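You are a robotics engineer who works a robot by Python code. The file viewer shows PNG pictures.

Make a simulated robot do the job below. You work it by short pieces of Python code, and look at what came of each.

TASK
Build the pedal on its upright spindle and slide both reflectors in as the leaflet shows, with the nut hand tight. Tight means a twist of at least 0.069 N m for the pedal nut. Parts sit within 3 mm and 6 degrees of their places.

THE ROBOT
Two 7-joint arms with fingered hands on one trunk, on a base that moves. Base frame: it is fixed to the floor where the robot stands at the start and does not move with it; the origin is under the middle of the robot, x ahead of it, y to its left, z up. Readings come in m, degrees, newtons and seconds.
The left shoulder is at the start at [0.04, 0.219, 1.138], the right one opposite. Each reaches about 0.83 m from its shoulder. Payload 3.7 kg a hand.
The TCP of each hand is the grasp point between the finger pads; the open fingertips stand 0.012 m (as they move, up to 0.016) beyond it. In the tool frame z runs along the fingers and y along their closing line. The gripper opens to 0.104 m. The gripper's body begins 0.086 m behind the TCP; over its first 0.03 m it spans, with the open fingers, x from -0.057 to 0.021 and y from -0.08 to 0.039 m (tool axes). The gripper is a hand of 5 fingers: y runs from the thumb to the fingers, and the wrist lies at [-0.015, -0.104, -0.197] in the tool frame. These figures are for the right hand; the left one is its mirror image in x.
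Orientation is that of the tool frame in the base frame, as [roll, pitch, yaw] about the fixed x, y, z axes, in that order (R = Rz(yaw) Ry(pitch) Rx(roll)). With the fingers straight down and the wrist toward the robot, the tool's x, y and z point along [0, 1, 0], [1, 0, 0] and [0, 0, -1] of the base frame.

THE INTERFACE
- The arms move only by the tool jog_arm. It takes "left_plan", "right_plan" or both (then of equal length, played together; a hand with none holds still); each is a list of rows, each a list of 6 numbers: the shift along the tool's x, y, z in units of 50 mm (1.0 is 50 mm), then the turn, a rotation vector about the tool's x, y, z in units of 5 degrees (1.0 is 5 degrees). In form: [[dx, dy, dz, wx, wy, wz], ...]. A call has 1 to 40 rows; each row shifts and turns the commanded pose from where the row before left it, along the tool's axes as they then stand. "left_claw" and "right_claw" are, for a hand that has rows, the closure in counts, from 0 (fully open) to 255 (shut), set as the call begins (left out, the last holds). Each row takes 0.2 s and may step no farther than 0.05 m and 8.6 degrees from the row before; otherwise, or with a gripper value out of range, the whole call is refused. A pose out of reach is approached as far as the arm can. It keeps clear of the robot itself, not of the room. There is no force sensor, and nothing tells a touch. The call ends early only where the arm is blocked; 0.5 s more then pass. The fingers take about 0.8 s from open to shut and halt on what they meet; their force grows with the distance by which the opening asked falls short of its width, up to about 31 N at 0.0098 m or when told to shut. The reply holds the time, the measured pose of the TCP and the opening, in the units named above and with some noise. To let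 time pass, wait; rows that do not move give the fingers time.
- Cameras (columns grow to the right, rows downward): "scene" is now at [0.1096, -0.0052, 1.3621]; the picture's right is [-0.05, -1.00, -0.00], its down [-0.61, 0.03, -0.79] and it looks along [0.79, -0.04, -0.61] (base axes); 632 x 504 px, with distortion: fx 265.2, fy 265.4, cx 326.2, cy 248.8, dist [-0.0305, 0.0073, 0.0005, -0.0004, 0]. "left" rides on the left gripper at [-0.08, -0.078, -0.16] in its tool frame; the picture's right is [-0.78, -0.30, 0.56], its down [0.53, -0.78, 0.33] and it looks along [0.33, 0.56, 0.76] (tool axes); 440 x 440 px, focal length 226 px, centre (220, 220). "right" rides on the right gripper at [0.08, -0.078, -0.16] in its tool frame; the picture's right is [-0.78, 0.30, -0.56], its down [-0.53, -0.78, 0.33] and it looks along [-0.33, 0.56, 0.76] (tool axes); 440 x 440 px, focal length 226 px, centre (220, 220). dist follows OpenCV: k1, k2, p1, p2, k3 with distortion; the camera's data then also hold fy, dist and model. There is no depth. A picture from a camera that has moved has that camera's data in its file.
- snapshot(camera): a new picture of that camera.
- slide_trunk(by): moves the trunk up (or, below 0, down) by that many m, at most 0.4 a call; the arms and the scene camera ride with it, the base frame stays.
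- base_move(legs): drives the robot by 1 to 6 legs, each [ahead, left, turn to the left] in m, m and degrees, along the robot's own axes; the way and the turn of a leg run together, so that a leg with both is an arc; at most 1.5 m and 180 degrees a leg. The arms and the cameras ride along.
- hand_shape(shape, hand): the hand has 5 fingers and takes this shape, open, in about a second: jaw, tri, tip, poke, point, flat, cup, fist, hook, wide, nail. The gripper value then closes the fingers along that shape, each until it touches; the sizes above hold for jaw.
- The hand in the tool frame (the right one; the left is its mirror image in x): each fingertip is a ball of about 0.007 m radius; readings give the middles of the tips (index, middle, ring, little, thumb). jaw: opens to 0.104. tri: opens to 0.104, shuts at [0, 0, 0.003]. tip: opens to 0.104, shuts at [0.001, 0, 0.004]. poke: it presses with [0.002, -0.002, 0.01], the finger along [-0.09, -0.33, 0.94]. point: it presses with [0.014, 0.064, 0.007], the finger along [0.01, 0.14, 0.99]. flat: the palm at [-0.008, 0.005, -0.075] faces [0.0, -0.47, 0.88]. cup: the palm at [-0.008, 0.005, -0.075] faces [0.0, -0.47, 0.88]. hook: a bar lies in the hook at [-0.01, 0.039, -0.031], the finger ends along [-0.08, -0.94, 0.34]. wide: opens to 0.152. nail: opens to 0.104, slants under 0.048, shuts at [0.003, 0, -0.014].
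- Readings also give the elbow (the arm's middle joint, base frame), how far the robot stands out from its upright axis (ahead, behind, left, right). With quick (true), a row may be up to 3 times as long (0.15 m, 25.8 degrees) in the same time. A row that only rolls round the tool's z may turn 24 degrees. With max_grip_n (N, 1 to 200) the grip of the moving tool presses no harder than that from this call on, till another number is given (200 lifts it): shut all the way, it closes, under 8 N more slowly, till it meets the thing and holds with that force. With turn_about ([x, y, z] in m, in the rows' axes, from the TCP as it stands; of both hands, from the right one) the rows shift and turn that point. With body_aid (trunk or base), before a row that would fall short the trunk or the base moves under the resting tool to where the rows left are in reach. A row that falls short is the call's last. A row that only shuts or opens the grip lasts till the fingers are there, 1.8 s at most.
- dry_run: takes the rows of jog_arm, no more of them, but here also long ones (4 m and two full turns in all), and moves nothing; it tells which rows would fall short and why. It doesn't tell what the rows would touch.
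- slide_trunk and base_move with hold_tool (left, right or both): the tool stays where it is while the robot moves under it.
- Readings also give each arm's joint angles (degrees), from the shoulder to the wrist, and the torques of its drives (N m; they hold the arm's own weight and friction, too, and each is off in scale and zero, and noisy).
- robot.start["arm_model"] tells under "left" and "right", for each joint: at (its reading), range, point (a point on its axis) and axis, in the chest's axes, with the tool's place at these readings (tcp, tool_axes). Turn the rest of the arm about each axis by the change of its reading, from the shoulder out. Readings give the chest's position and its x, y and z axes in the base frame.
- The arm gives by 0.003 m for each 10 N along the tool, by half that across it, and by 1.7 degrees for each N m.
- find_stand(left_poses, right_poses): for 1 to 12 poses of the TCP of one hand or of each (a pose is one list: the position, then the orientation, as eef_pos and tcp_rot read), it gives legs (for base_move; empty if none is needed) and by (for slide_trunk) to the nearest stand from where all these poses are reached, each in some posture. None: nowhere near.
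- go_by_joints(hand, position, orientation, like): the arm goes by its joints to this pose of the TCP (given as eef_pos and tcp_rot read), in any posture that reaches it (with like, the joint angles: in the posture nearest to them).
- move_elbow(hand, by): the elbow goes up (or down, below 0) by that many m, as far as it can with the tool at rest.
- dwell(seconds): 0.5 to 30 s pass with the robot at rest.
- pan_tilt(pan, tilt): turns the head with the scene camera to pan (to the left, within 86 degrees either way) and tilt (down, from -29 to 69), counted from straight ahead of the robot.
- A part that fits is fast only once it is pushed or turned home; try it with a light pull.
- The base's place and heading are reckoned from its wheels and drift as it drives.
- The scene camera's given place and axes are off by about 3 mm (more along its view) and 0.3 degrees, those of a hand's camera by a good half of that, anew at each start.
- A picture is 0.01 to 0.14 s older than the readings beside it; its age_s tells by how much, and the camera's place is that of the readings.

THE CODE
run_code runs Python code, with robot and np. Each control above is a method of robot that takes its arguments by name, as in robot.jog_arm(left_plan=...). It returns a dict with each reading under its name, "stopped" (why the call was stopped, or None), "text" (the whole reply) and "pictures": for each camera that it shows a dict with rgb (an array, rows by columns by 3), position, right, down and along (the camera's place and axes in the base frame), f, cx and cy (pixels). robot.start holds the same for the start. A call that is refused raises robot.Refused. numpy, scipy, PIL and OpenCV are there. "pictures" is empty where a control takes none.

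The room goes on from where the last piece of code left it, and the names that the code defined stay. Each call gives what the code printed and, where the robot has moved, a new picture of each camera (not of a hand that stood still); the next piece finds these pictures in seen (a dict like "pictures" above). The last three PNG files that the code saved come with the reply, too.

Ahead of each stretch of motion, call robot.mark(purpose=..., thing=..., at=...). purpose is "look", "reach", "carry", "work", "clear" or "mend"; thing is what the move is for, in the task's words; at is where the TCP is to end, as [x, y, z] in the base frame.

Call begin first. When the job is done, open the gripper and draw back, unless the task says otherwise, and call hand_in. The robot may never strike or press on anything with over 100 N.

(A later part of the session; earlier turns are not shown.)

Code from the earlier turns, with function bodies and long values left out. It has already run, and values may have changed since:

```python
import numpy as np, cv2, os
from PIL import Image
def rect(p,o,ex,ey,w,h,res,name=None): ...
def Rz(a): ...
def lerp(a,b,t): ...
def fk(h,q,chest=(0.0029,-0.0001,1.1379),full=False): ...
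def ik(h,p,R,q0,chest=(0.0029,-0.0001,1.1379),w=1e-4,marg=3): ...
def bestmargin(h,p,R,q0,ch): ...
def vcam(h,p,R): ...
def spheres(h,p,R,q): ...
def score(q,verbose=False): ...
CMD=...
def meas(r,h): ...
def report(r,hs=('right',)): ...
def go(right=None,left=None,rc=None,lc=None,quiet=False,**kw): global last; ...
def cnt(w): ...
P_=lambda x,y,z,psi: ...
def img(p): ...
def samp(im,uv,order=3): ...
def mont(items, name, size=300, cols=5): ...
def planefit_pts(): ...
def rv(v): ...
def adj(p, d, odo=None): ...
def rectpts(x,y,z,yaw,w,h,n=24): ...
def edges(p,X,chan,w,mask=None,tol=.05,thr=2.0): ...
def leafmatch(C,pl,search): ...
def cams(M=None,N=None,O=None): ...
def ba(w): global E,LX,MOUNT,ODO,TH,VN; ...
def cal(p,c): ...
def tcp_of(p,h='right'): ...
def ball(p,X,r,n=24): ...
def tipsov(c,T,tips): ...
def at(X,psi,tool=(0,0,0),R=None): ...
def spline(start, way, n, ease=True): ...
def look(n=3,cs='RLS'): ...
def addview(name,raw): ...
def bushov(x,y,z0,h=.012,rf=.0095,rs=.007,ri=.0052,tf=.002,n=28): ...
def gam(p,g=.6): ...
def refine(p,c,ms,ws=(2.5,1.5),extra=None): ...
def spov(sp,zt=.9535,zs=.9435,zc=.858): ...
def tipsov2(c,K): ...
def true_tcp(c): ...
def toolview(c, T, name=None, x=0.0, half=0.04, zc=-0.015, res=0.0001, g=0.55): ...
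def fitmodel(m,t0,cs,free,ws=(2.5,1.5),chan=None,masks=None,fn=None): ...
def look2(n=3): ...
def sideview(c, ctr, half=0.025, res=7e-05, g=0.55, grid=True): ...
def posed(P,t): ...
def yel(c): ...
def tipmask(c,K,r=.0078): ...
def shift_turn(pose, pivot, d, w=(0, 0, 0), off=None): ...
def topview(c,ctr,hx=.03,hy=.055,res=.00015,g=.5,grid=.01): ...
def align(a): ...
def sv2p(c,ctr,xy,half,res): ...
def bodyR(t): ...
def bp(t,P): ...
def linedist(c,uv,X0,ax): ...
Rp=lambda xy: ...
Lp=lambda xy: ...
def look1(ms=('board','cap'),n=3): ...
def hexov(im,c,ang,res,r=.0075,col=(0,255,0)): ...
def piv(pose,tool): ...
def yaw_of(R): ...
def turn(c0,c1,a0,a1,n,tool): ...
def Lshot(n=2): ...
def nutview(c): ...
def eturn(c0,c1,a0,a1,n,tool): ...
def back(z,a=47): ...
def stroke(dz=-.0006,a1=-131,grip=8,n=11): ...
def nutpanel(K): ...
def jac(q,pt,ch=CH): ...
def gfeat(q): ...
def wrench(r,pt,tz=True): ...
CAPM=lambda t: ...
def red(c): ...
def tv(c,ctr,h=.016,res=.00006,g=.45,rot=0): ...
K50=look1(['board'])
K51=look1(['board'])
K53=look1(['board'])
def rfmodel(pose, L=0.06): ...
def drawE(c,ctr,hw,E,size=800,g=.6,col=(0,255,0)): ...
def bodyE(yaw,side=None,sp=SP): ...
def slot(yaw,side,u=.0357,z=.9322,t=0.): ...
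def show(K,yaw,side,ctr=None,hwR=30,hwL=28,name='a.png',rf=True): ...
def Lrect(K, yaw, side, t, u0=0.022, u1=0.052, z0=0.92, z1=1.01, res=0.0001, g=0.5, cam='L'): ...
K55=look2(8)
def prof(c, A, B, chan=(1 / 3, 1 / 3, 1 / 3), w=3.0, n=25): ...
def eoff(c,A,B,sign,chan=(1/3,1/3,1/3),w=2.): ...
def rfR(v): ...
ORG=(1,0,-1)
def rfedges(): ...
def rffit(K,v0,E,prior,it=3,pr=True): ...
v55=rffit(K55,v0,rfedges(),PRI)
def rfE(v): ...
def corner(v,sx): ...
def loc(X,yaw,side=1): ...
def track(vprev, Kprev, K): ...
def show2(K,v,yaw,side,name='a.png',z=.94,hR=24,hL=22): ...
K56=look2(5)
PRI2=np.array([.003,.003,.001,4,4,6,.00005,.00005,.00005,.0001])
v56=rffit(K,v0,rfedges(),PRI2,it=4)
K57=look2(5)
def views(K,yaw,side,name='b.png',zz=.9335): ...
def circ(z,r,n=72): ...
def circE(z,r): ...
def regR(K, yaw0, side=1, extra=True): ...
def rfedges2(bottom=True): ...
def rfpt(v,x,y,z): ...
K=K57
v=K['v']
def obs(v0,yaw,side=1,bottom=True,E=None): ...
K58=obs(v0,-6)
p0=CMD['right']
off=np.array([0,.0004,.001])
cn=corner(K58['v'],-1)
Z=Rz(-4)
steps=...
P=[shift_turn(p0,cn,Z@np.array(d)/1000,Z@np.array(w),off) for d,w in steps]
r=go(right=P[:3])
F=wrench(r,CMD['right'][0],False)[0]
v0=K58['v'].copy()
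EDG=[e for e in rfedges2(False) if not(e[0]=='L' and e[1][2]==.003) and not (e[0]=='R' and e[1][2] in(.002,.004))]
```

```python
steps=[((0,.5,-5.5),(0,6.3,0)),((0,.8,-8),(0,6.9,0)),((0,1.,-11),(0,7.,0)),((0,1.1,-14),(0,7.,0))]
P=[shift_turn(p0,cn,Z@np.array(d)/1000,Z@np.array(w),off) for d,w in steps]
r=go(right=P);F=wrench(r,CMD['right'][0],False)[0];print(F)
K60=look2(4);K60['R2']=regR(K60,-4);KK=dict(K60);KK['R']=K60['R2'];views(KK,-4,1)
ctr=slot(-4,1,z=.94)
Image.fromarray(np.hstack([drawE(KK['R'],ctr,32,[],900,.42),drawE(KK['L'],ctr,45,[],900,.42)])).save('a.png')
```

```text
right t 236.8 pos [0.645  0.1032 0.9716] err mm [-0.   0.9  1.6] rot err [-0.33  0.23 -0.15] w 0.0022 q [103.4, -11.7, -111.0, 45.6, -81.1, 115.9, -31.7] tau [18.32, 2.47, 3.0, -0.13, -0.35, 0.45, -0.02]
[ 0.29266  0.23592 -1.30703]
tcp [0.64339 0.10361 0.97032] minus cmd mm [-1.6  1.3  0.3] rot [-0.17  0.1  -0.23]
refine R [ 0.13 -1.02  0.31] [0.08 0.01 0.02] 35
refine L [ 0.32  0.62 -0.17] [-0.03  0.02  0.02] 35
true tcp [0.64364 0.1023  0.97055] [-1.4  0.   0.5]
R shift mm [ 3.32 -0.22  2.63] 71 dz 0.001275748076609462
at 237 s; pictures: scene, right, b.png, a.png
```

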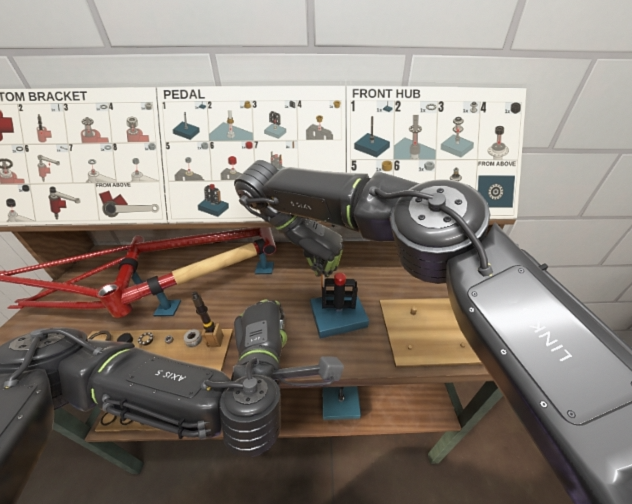

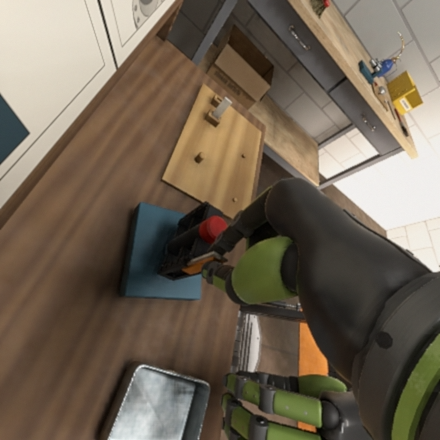

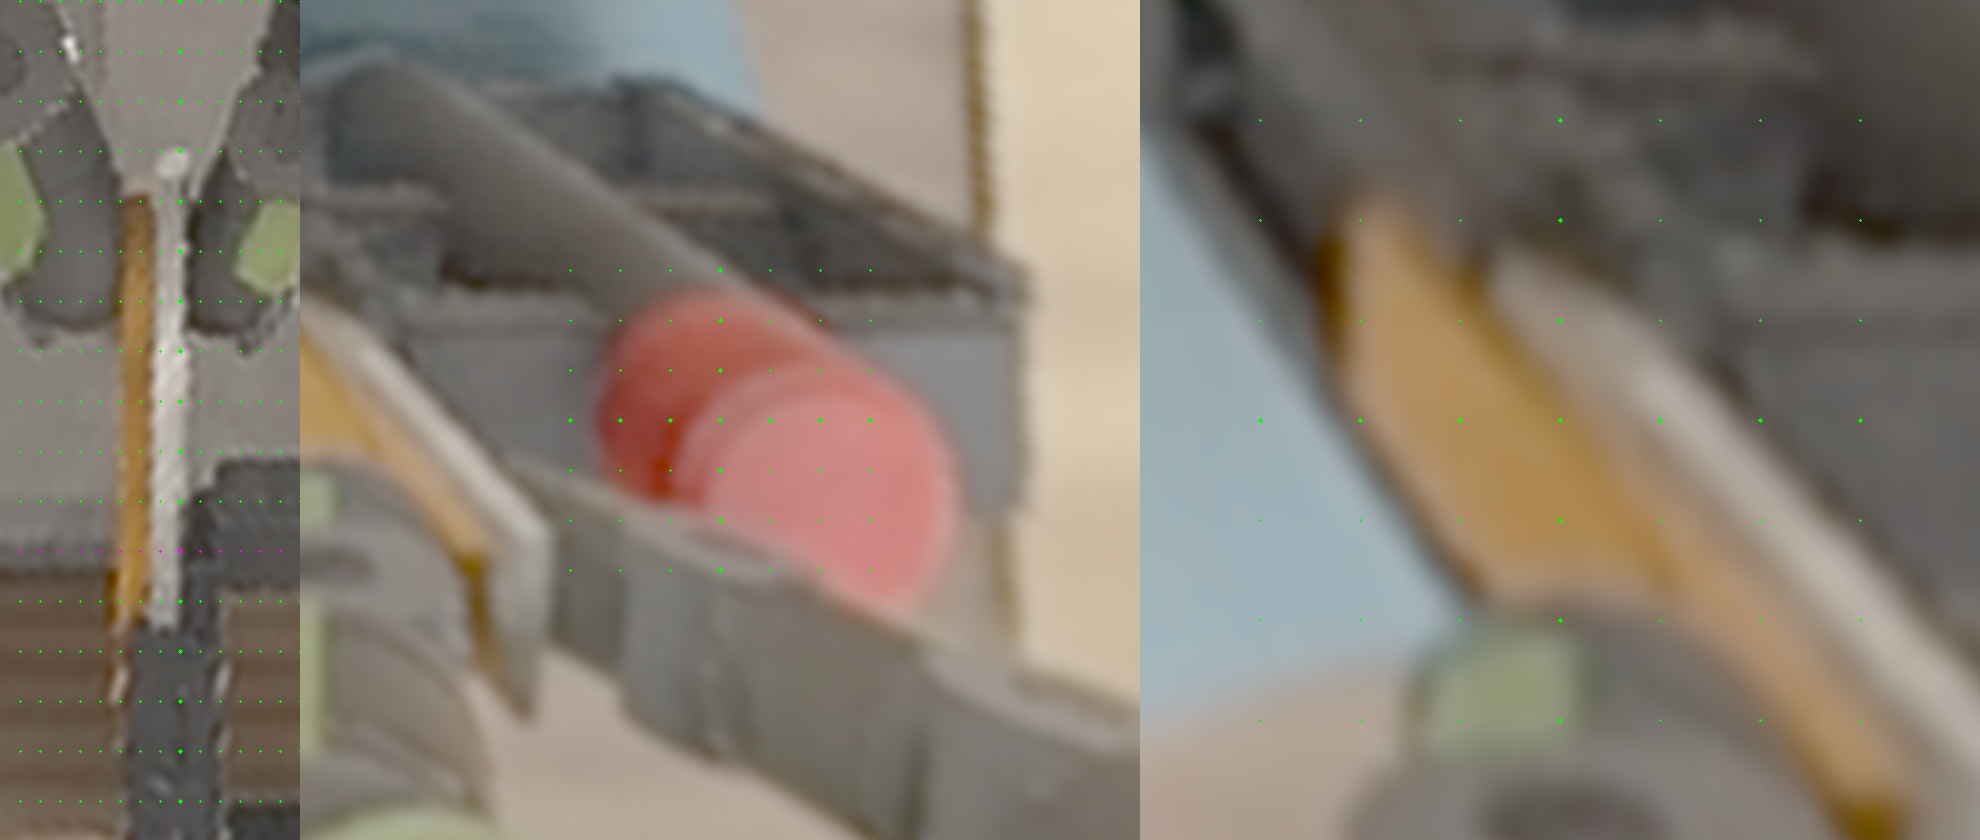

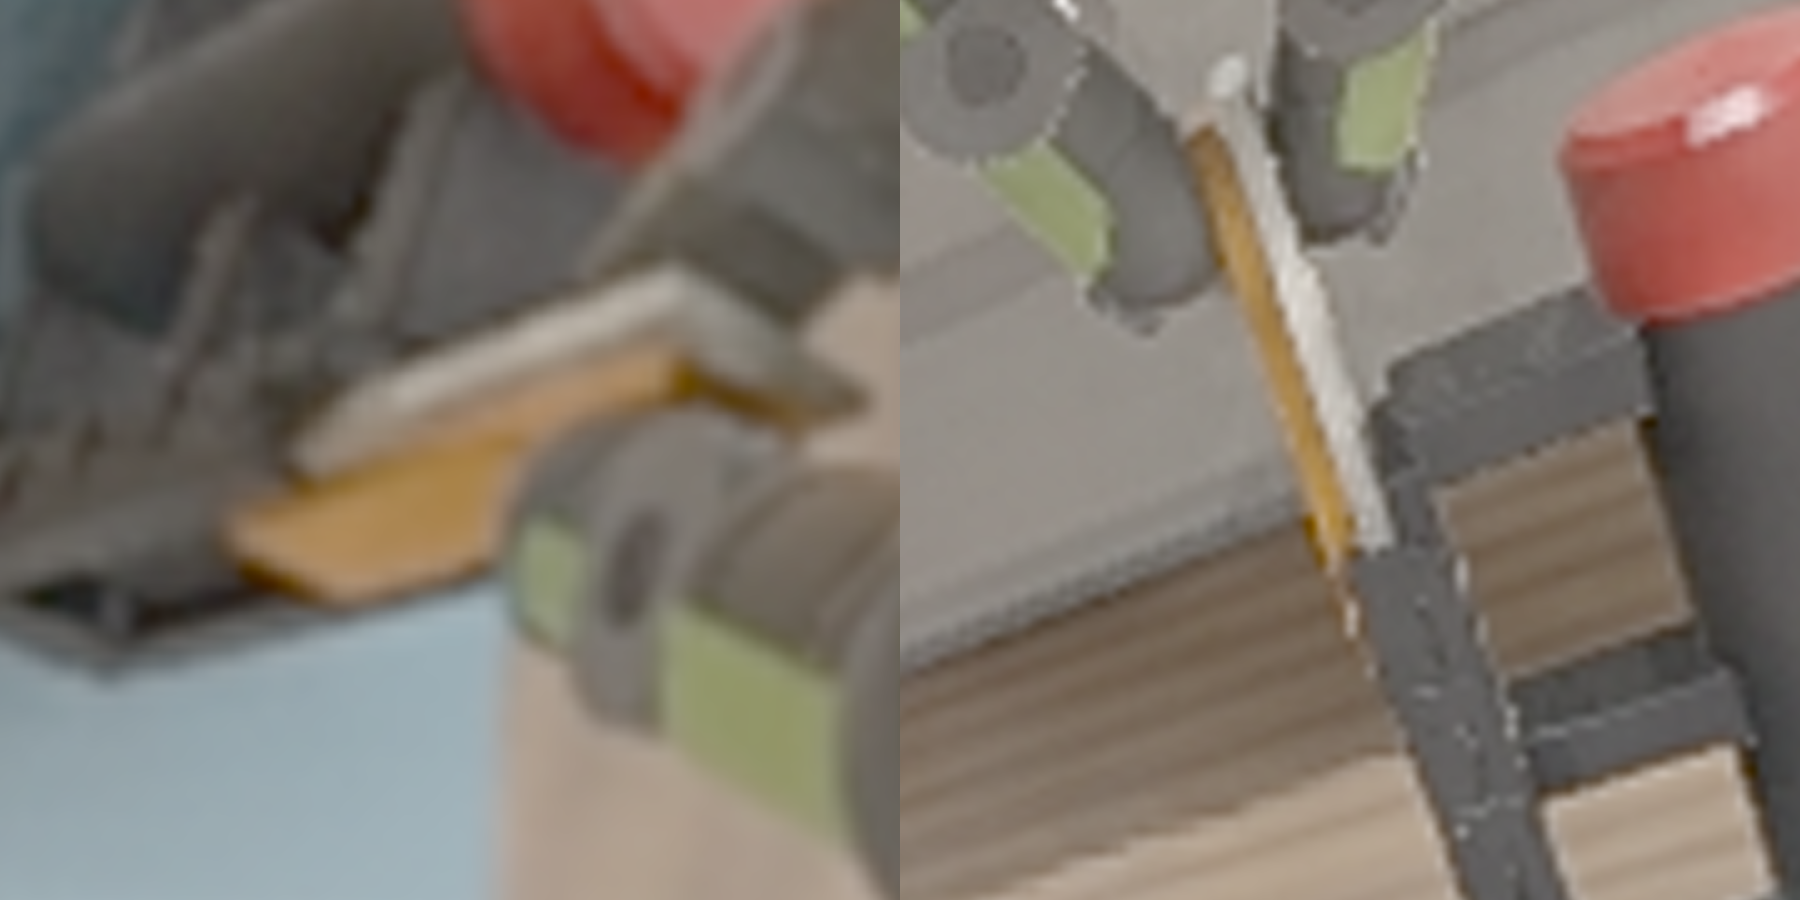

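```python
p0=CMD['right']
P=[(p0[0]+np.array([0,0.0001,-z]),p0[1]) for z in (.004,.008,.011,.012)]
r=go(right=P);F=wrench(r,CMD['right'][0],False)[0];print(F)
if F[2]>-6:
    r=go(right=[CMD['right']]*3,rc=cnt(.011))
    r=robot.dwell(seconds=.5)
K61=look2(4);KK=K61
ctr=slot(-4,1,z=.92)
Image.fromarray(np.hstack([drawE(KK['R'],ctr,40,[],900,.42),drawE(KK['L'],ctr,55,[],900,.42)])).save('a.png')
Image.fromarray(Lrect(KK,-4,1,-.008,u0=.005,u1=.06,z0=.86,z1=.985,res=.0001)).save('b.png')
```

```text
right t 238.0 pos [0.6455 0.1028 0.958 ] err mm [ 0.5  0.4 -0. ] rot err [-0.33  0.23 -0.15] w 0.0022 q [102.1, -11.7, -111.4, 45.9, -81.6, 114.8, -31.1] tau [17.96, 1.81, 2.79, -0.76, -0.42, 0.56, -0.1]
[ 0.17363 -0.29078 -1.39322]
right t 239.7 pos [0.6457 0.1026 0.9581] err mm [0.7 0.2 0.1] rot err [-0.33  0.23 -0.15] w 0.0109 q [102.1, -11.6, -111.4, 45.9, -81.6, 114.8, -31.1] tau [18.35, 1.67, 2.73, -0.36, -0.39, 0.66, -0.04]
tcp [0.64541 0.10195 0.9571 ] minus cmd mm [ 0.4 -0.4 -0.9] rot [-0.2   0.   -0.18]
refine R [0.62 0.41 0.13] [-0.03  0.04 -0.01] 32
refine L [ 0.33  0.6  -0.17] [-0.03  0.02  0.02] 32
true tcp [0.64453 0.10218 0.95729] [-0.5 -0.2 -0.7]
at 240 s; pictures: scene, right, a.png, b.png
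```

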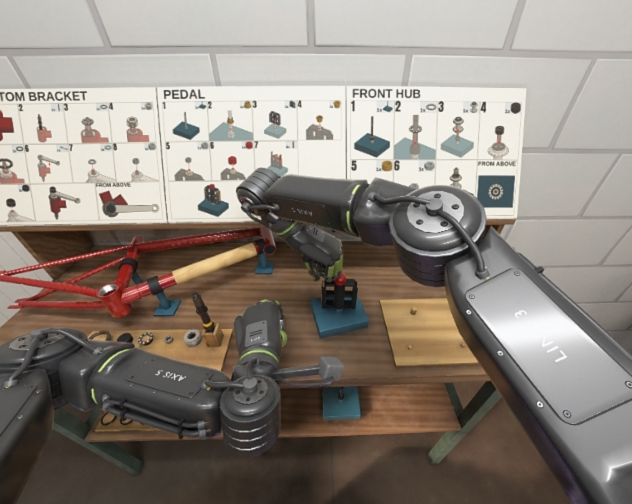

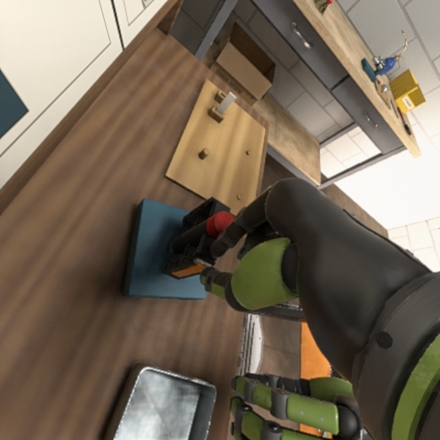

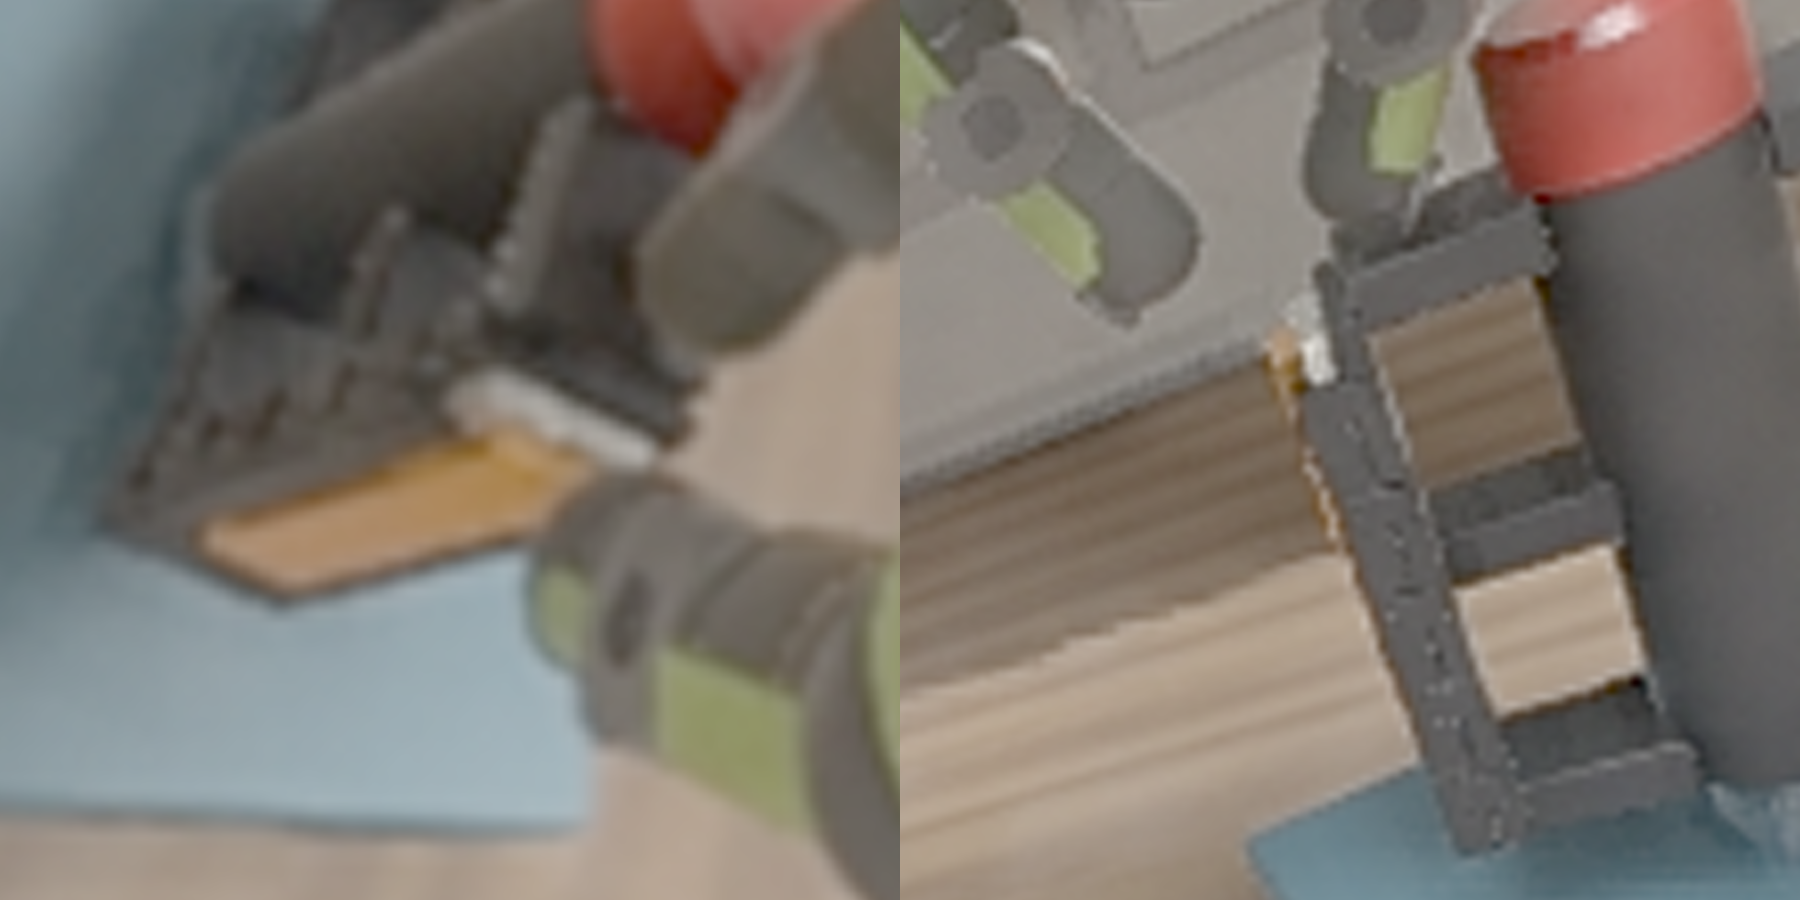

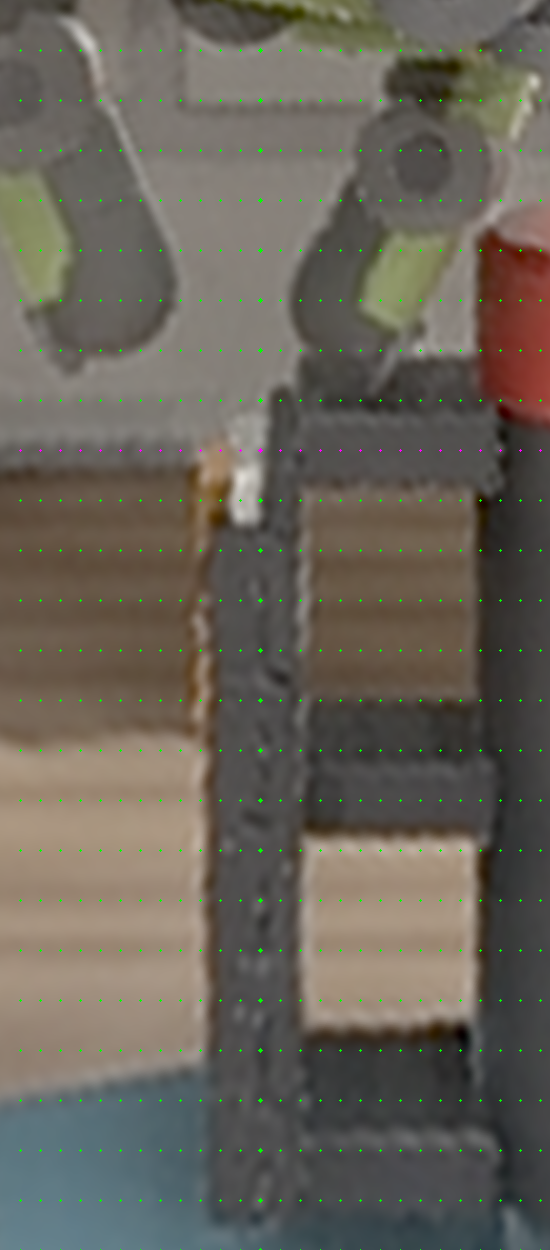

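```python
def face(c,yaw,side,u=.0394,z0=.855,z1=.95,h=.018,res=.0001,g=.35):
    Z=Rz(yaw);e1=Z@np.array([-side*1.,0,0]);O=slot(yaw,side,u,z1,side*h)
    im=rect(gam(c,g),O,e1,np.array([0,0,-1.]),2*h+1e-7,z1-z0+1e-7,res).copy()
    for t in (-.0113,-.0059,0,.0059,.0113):
        for z in np.arange(np.ceil(z0/.005)*.005,z1,.005):
            cv2.circle(im,(int(round((t+h)/res)),int(round((z1-z)/res))),2 if abs(z*100-round(z*100))<1e-3 else 1,(255,0,255) if abs(z-.87)<1e-5 or abs(z-.93)<1e-5 else (0,255,0),-1)
    return im
K61=look2(10);K61['R2']=regR(K61,-4)
Image.fromarray(np.hstack([face(K55['R'],-3.7,1),face(K57['R2'],-6.2,1),face(K58['R2'],-4.1,1),face(K60['R'],-4,1),face(K61['R'],-4,1)])).save('a.png')
```

```text
tcp [0.64541 0.10195 0.9571 ] minus cmd mm [ 0.4 -0.4 -0.9] rot [-0.2   0.   -0.18]
refine R [0.61 0.41 0.12] [-0.03  0.04 -0.02] 33
refine L [ 0.36  0.61 -0.14] [-0.03  0.02  0.02] 33
true tcp [0.64455 0.10218 0.9573 ] [-0.5 -0.2 -0.7]
R shift mm [1.29 1.06 2.24] 52 dz 0.001003620273776984
at 240 s; pictures: a.png
```

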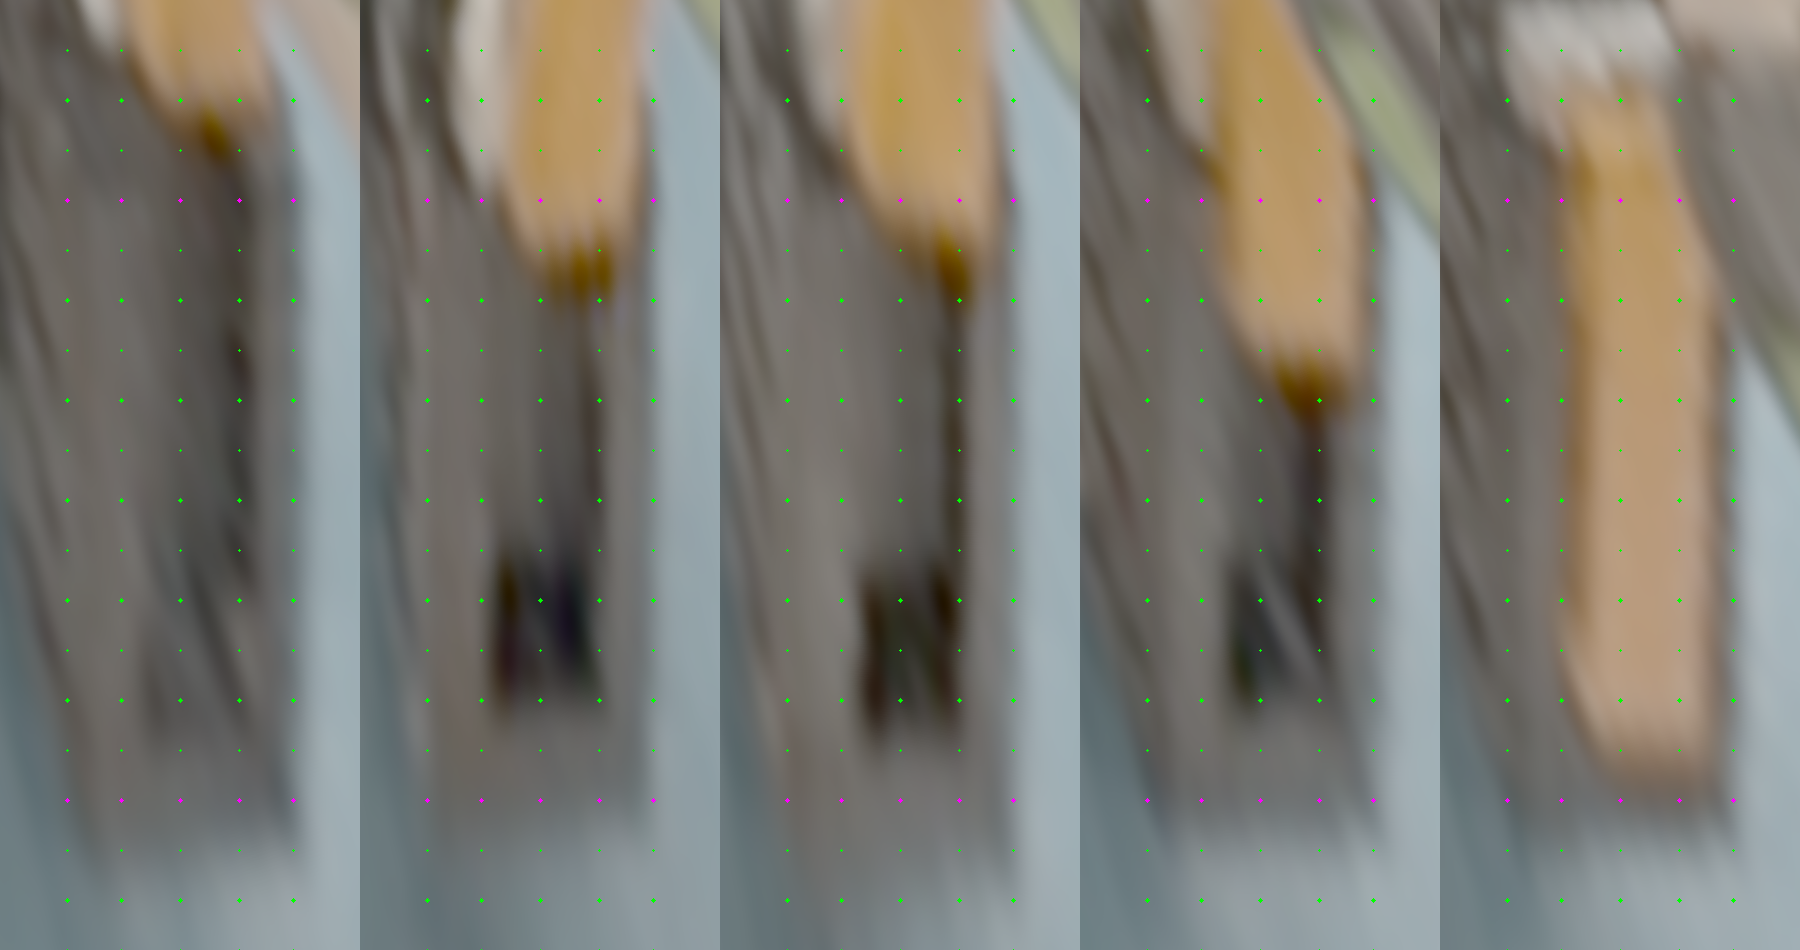

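```python
robot.mark(purpose='work',thing='left reflector',at=[0.647,0.114,0.944])
p0=CMD['right'];Z=Rz(-4)
P=[(p0[0]+Z@np.array(d)/1000,p0[1]) for d in [(0,4,.5),(0,9,.5),(0,11.8,-1.5),(0,12,-5),(0,12,-8.5),(0,12,-11),(0,12,-13)]]
r=go(right=P,rc=255);F=wrench(r,CMD['right'][0],False)[0];print(F,r['right_fingertips'][0],r['right_fingertips'][4])
K62=look2(4);KK=K62
ctr=slot(-4,1,z=.93)
Image.fromarray(np.hstack([drawE(KK['R'],ctr,40,[],900,.42),drawE(KK['L'],ctr,35,[],900,.42)])).save('a.png')
Image.fromarray(np.hstack([Lrect(k,-4,1,-.008,u0=.015,u1=.065,z0=.915,z1=.975,res=.00007) for k in (K61,KK)])).save('b.png')
```

```text
right t 242.1 pos [0.6468 0.1159 0.9443] err mm [ 1.   1.5 -0.7] rot err [-0.33  0.23 -0.15] w 0.0 q [100.1, -14.6, -112.0, 41.6, -82.3, 114.3, -32.1] tau [18.98, 2.32, 2.86, 0.19, -0.42, 0.6, 0.03]
[ 0.13992  0.06162 -0.12571] [0.002, 0.0032, 0.0034] [-0.0014, -0.0061, 0.0022]
tcp [0.64566 0.1153  0.94559] minus cmd mm [-0.2  0.9  0.6] rot [-0.13  0.   -0.23]
refine R [ 0.19 -0.3  -0.16] [0.02 0.01 0.  ] 32
refine L [ 0.34  0.57 -0.16] [-0.03  0.03  0.02] 33
true tcp [0.64571 0.115   0.94595] [-0.1  0.6  0.9]
at 248 s; pictures: scene, right, a.png, b.png
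```

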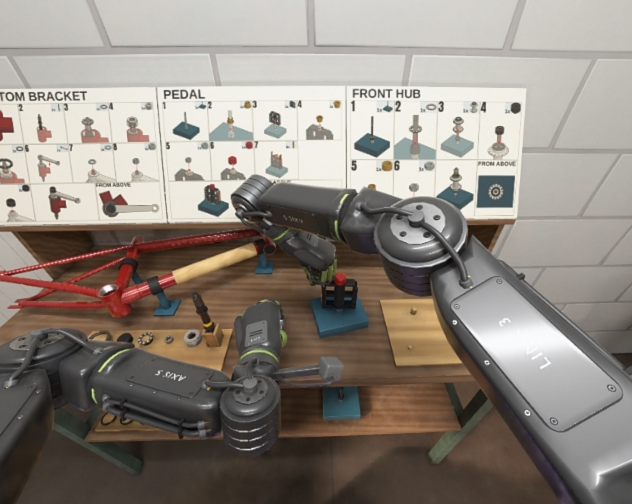

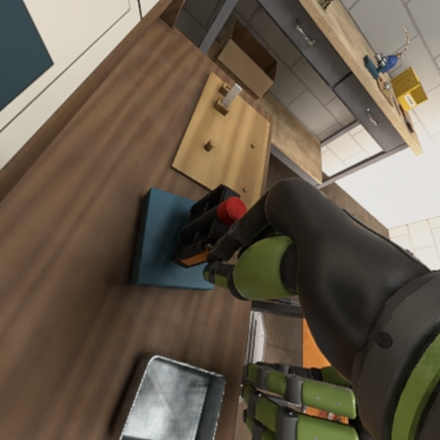

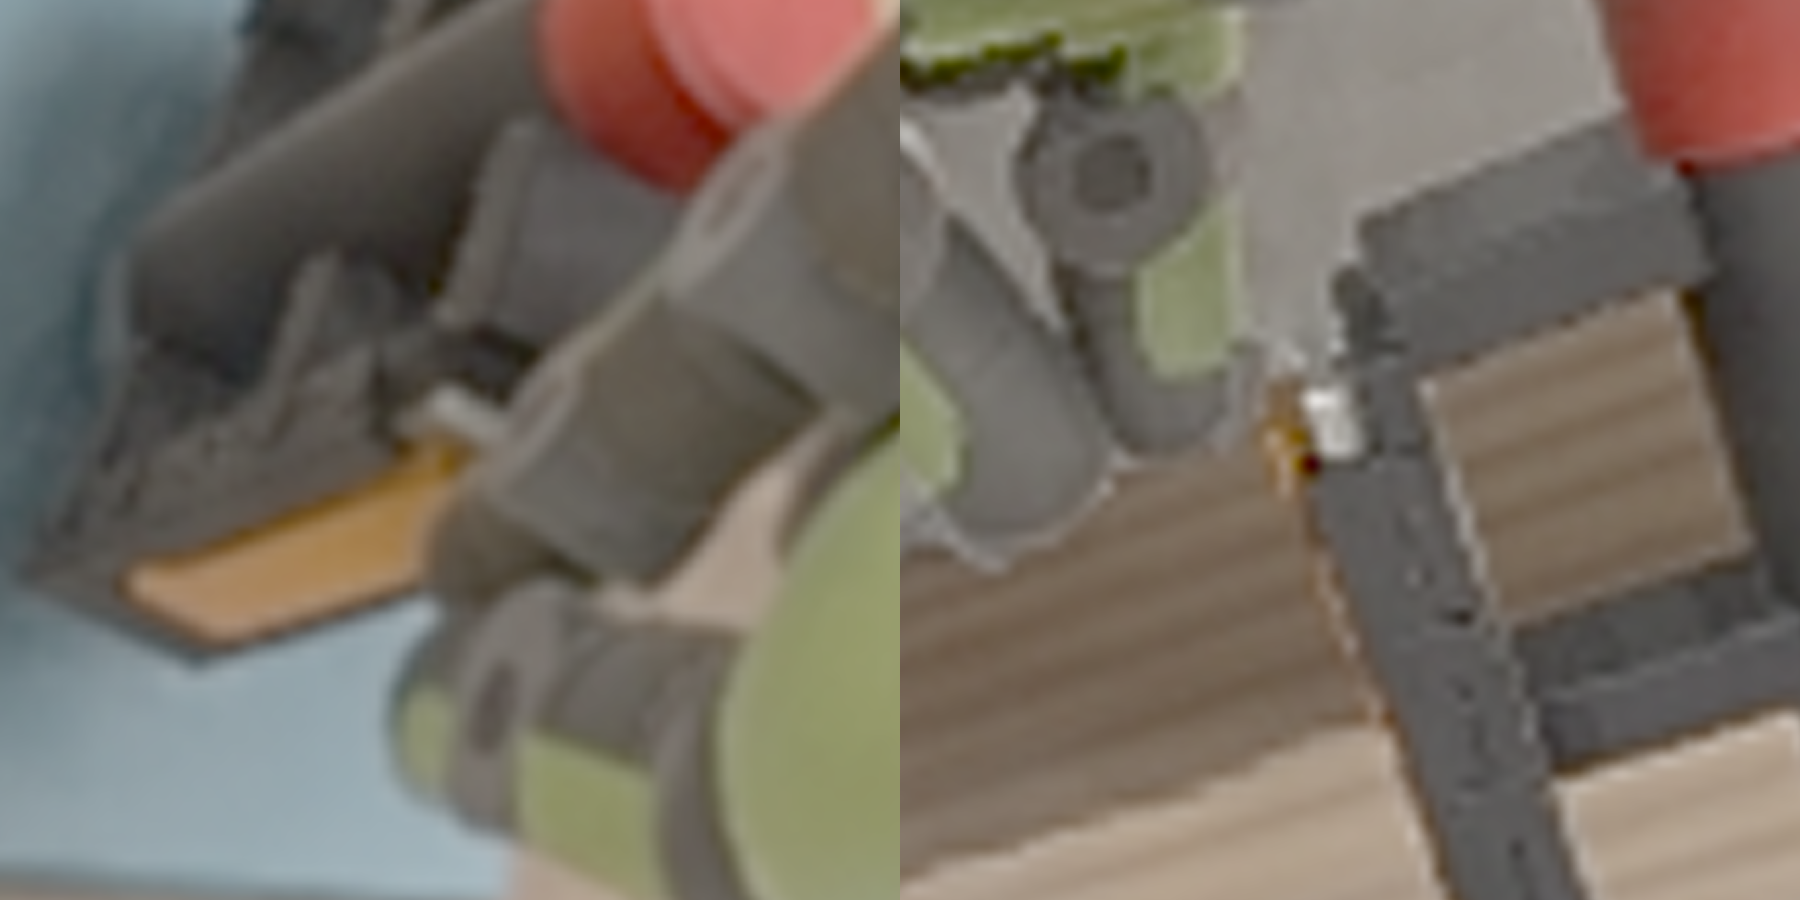

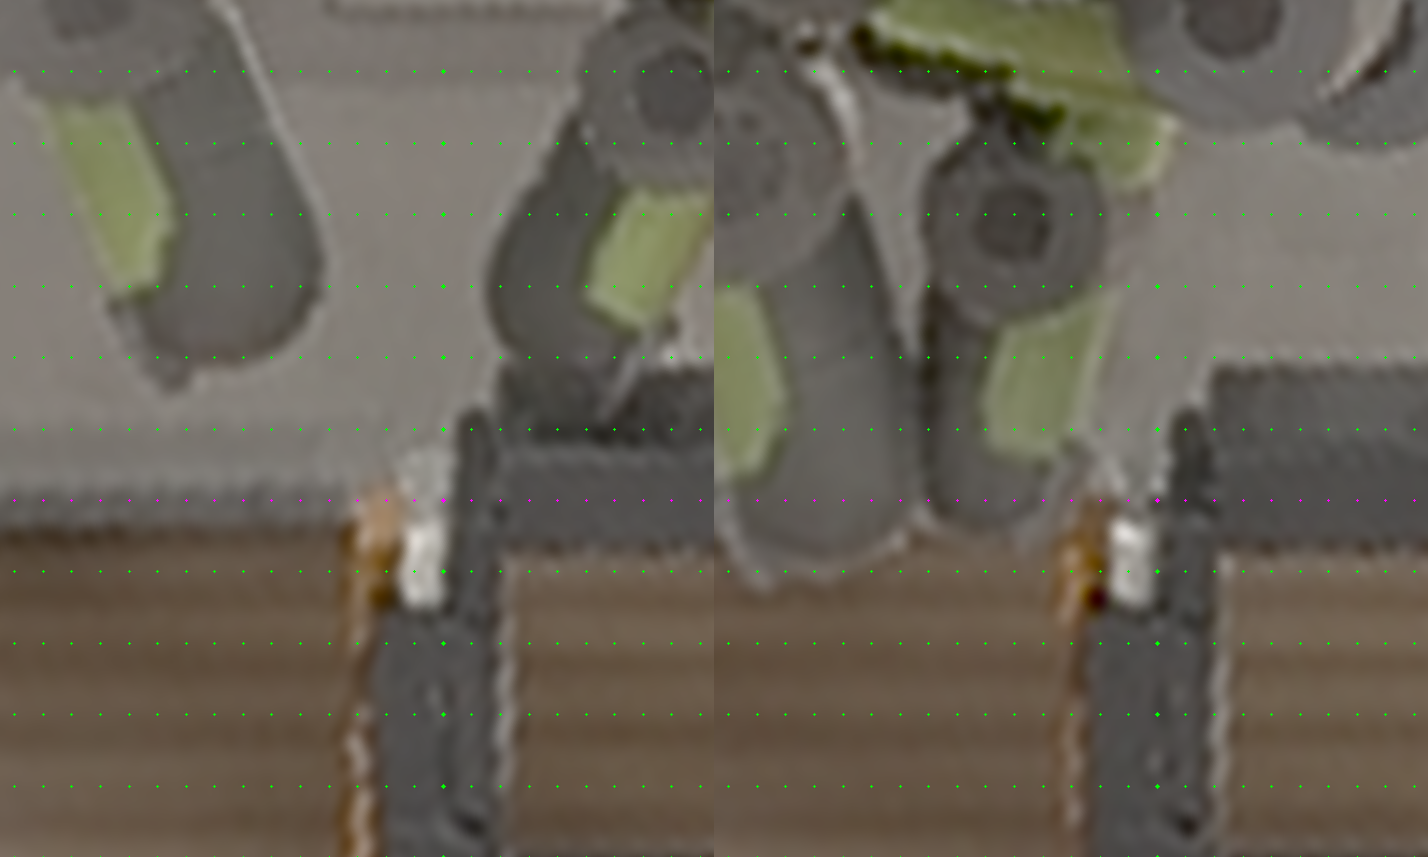

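```python
p0=CMD['right']
P=[(p0[0]+Z@np.array(d)/1000,p0[1]) for d in [(0,-1,2.5),(0,-4,3),(0,-4.4,1),(0,-4.4,-1.5),(0,-4.4,-3.2)]]
r=go(right=P);F=wrench(r,CMD['right'][0],False)[0];print(F,r['right_fingertips'][0],r['right_fingertips'][4])
K63=look2(3);KK=K63
Image.fromarray(np.hstack([drawE(KK['R'],ctr,40,[],900,.42),drawE(KK['L'],ctr,35,[],900,.42)])).save('a.png')
Image.fromarray(np.hstack([Lrect(k,-4,1,-.008,u0=.015,u1=.065,z0=.915,z1=.975,res=.00007) for k in (K62,KK)])).save('b.png')
```

```text
right t 251.1 pos [0.6456 0.1095 0.9466] err mm [ 0.1 -0.5  4.8] rot err [-0.39 -0.17 -0.25] w 0.0 q [99.8, -13.1, -109.8, 43.4, -84.5, 115.2, -31.3] tau [13.1, 0.88, 1.96, 0.8, 0.05, -0.26, -0.15]
[  0.41876  -0.4189  -11.13521] [0.0015, 0.0014, 0.003] [-0.0005, -0.0094, 0.0051]
tcp [0.64537 0.10961 0.94691] minus cmd mm [-0.2 -0.4  5.1] rot [-0.37 -0.16 -0.27]
refine R [0.42 0.19 0.01] [-0.01  0.03 -0.01] 34
refine L [ 0.36  0.55 -0.14] [-0.03  0.02  0.02] 31
true tcp [0.64486 0.1097  0.94713] [-0.7 -0.3  5.3]
at 255 s; pictures: scene, right, a.png, b.png
```

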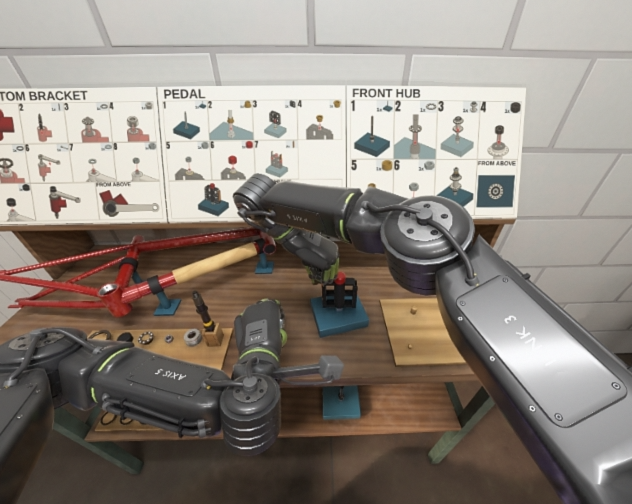

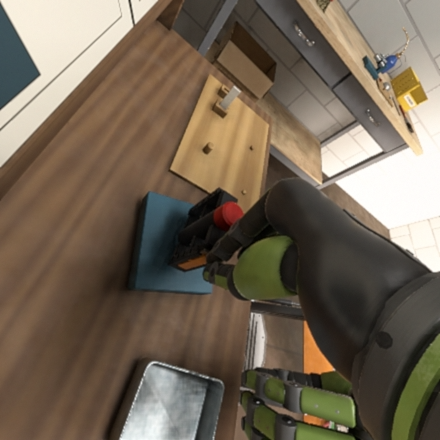

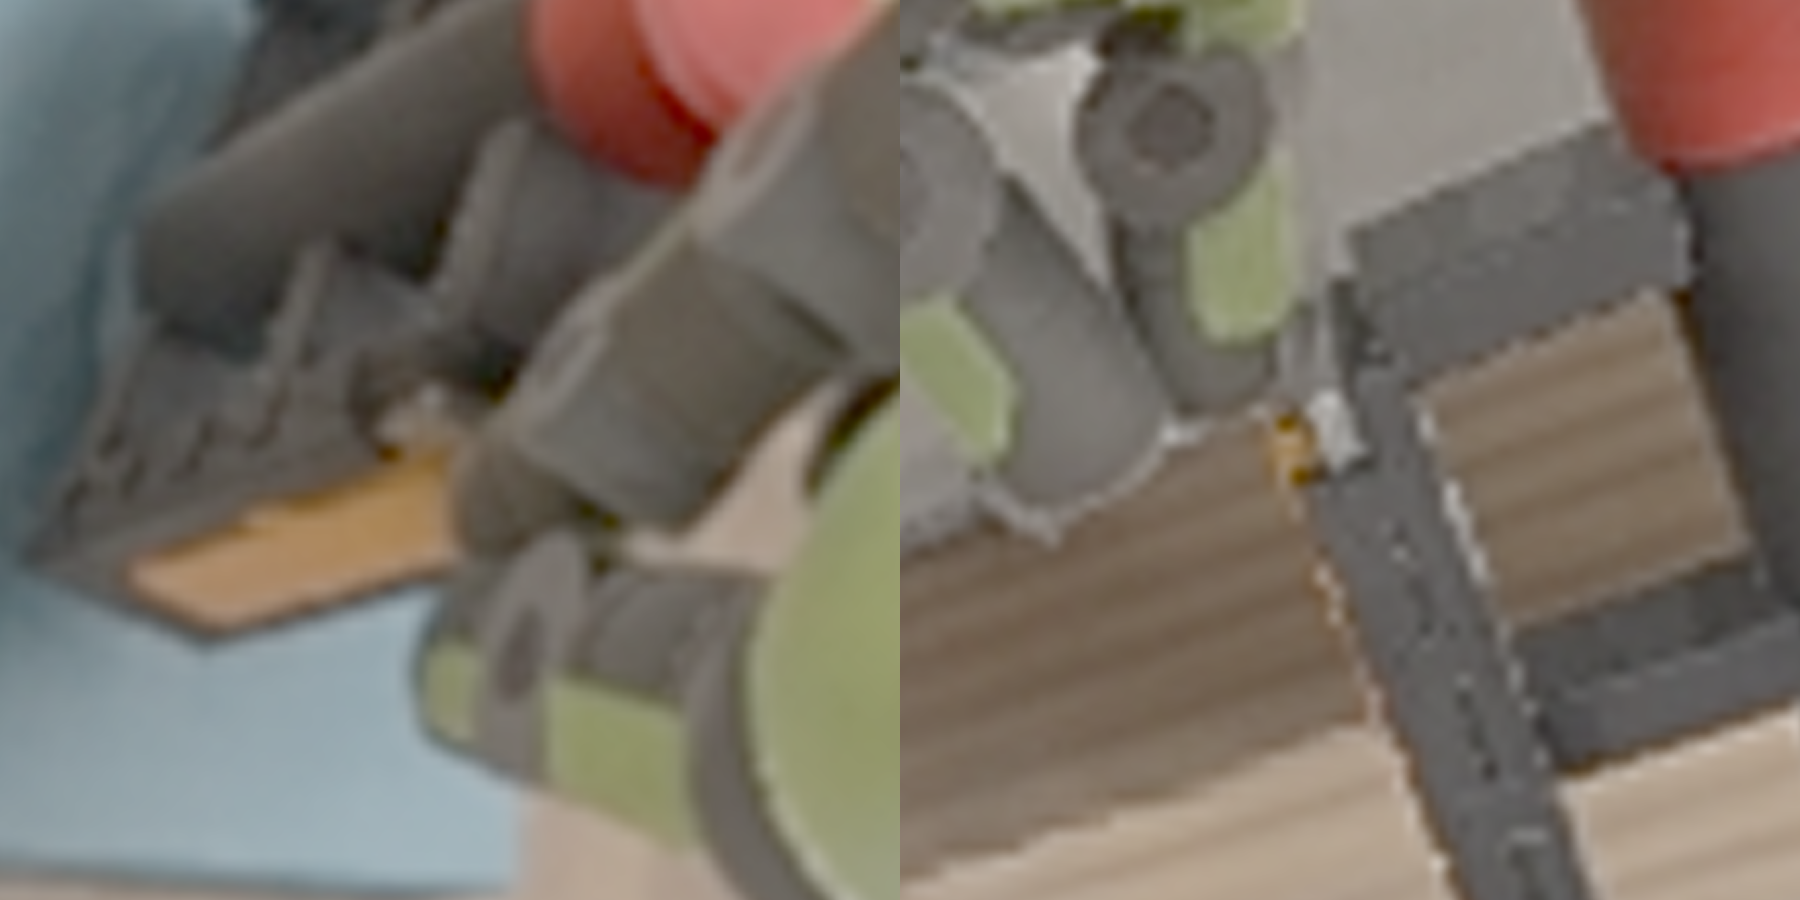

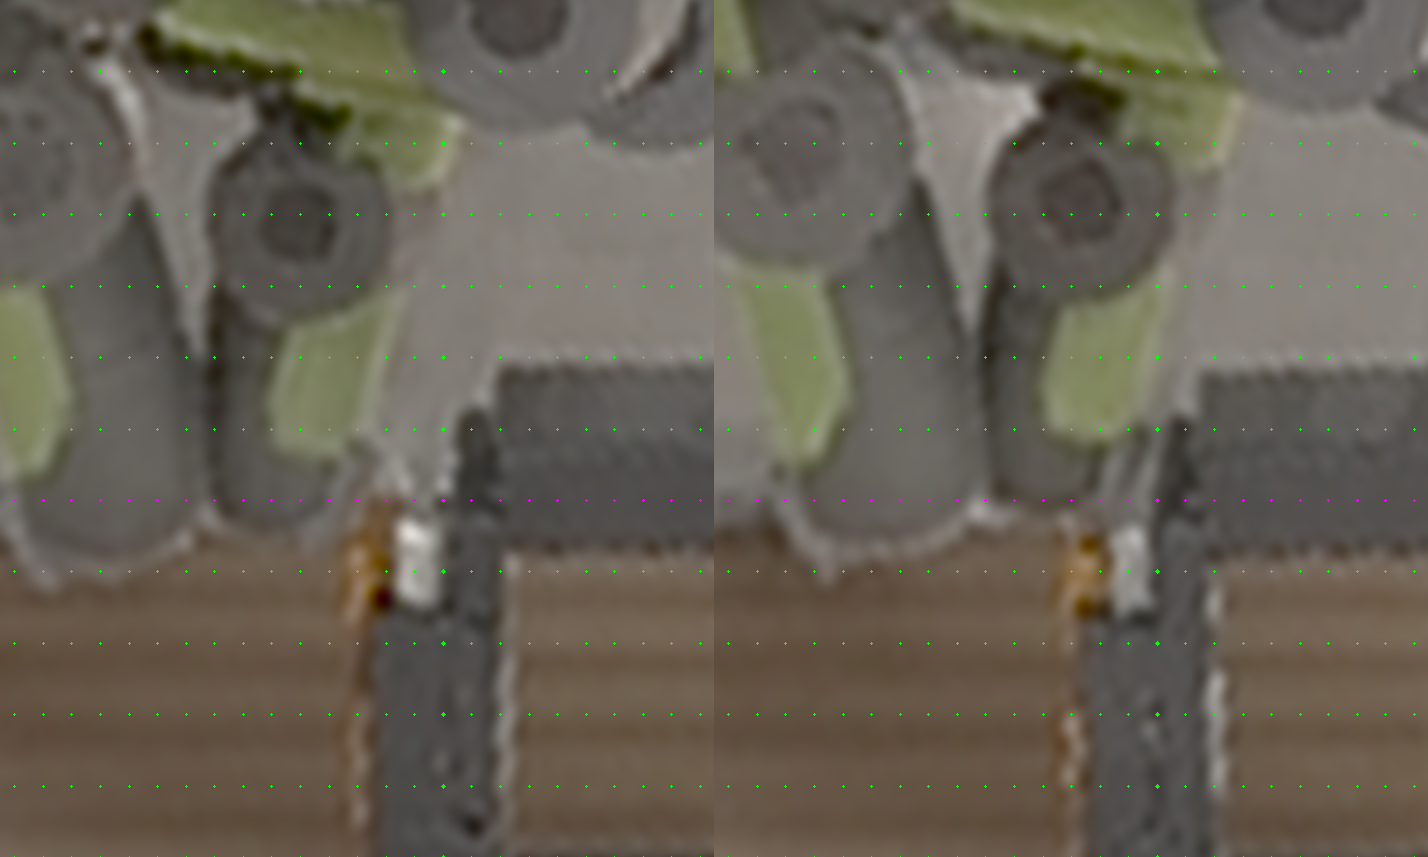

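```python
Image.fromarray(np.hstack([topview(k['R'],[0.638,-0.2375,0.8885],.02,.02,.0000625,.6,.005)[:640,:640] for k in (K50,K51,K53)])).save('a.png')
Image.fromarray(np.hstack([sideview(k['R'],[0.638,-0.2375,0.865],.035,.00011)[:630,:630] for k in (K50,K51,K53)])).save('b.png')
```

```text
at 255 s; pictures: a.png, b.png
```

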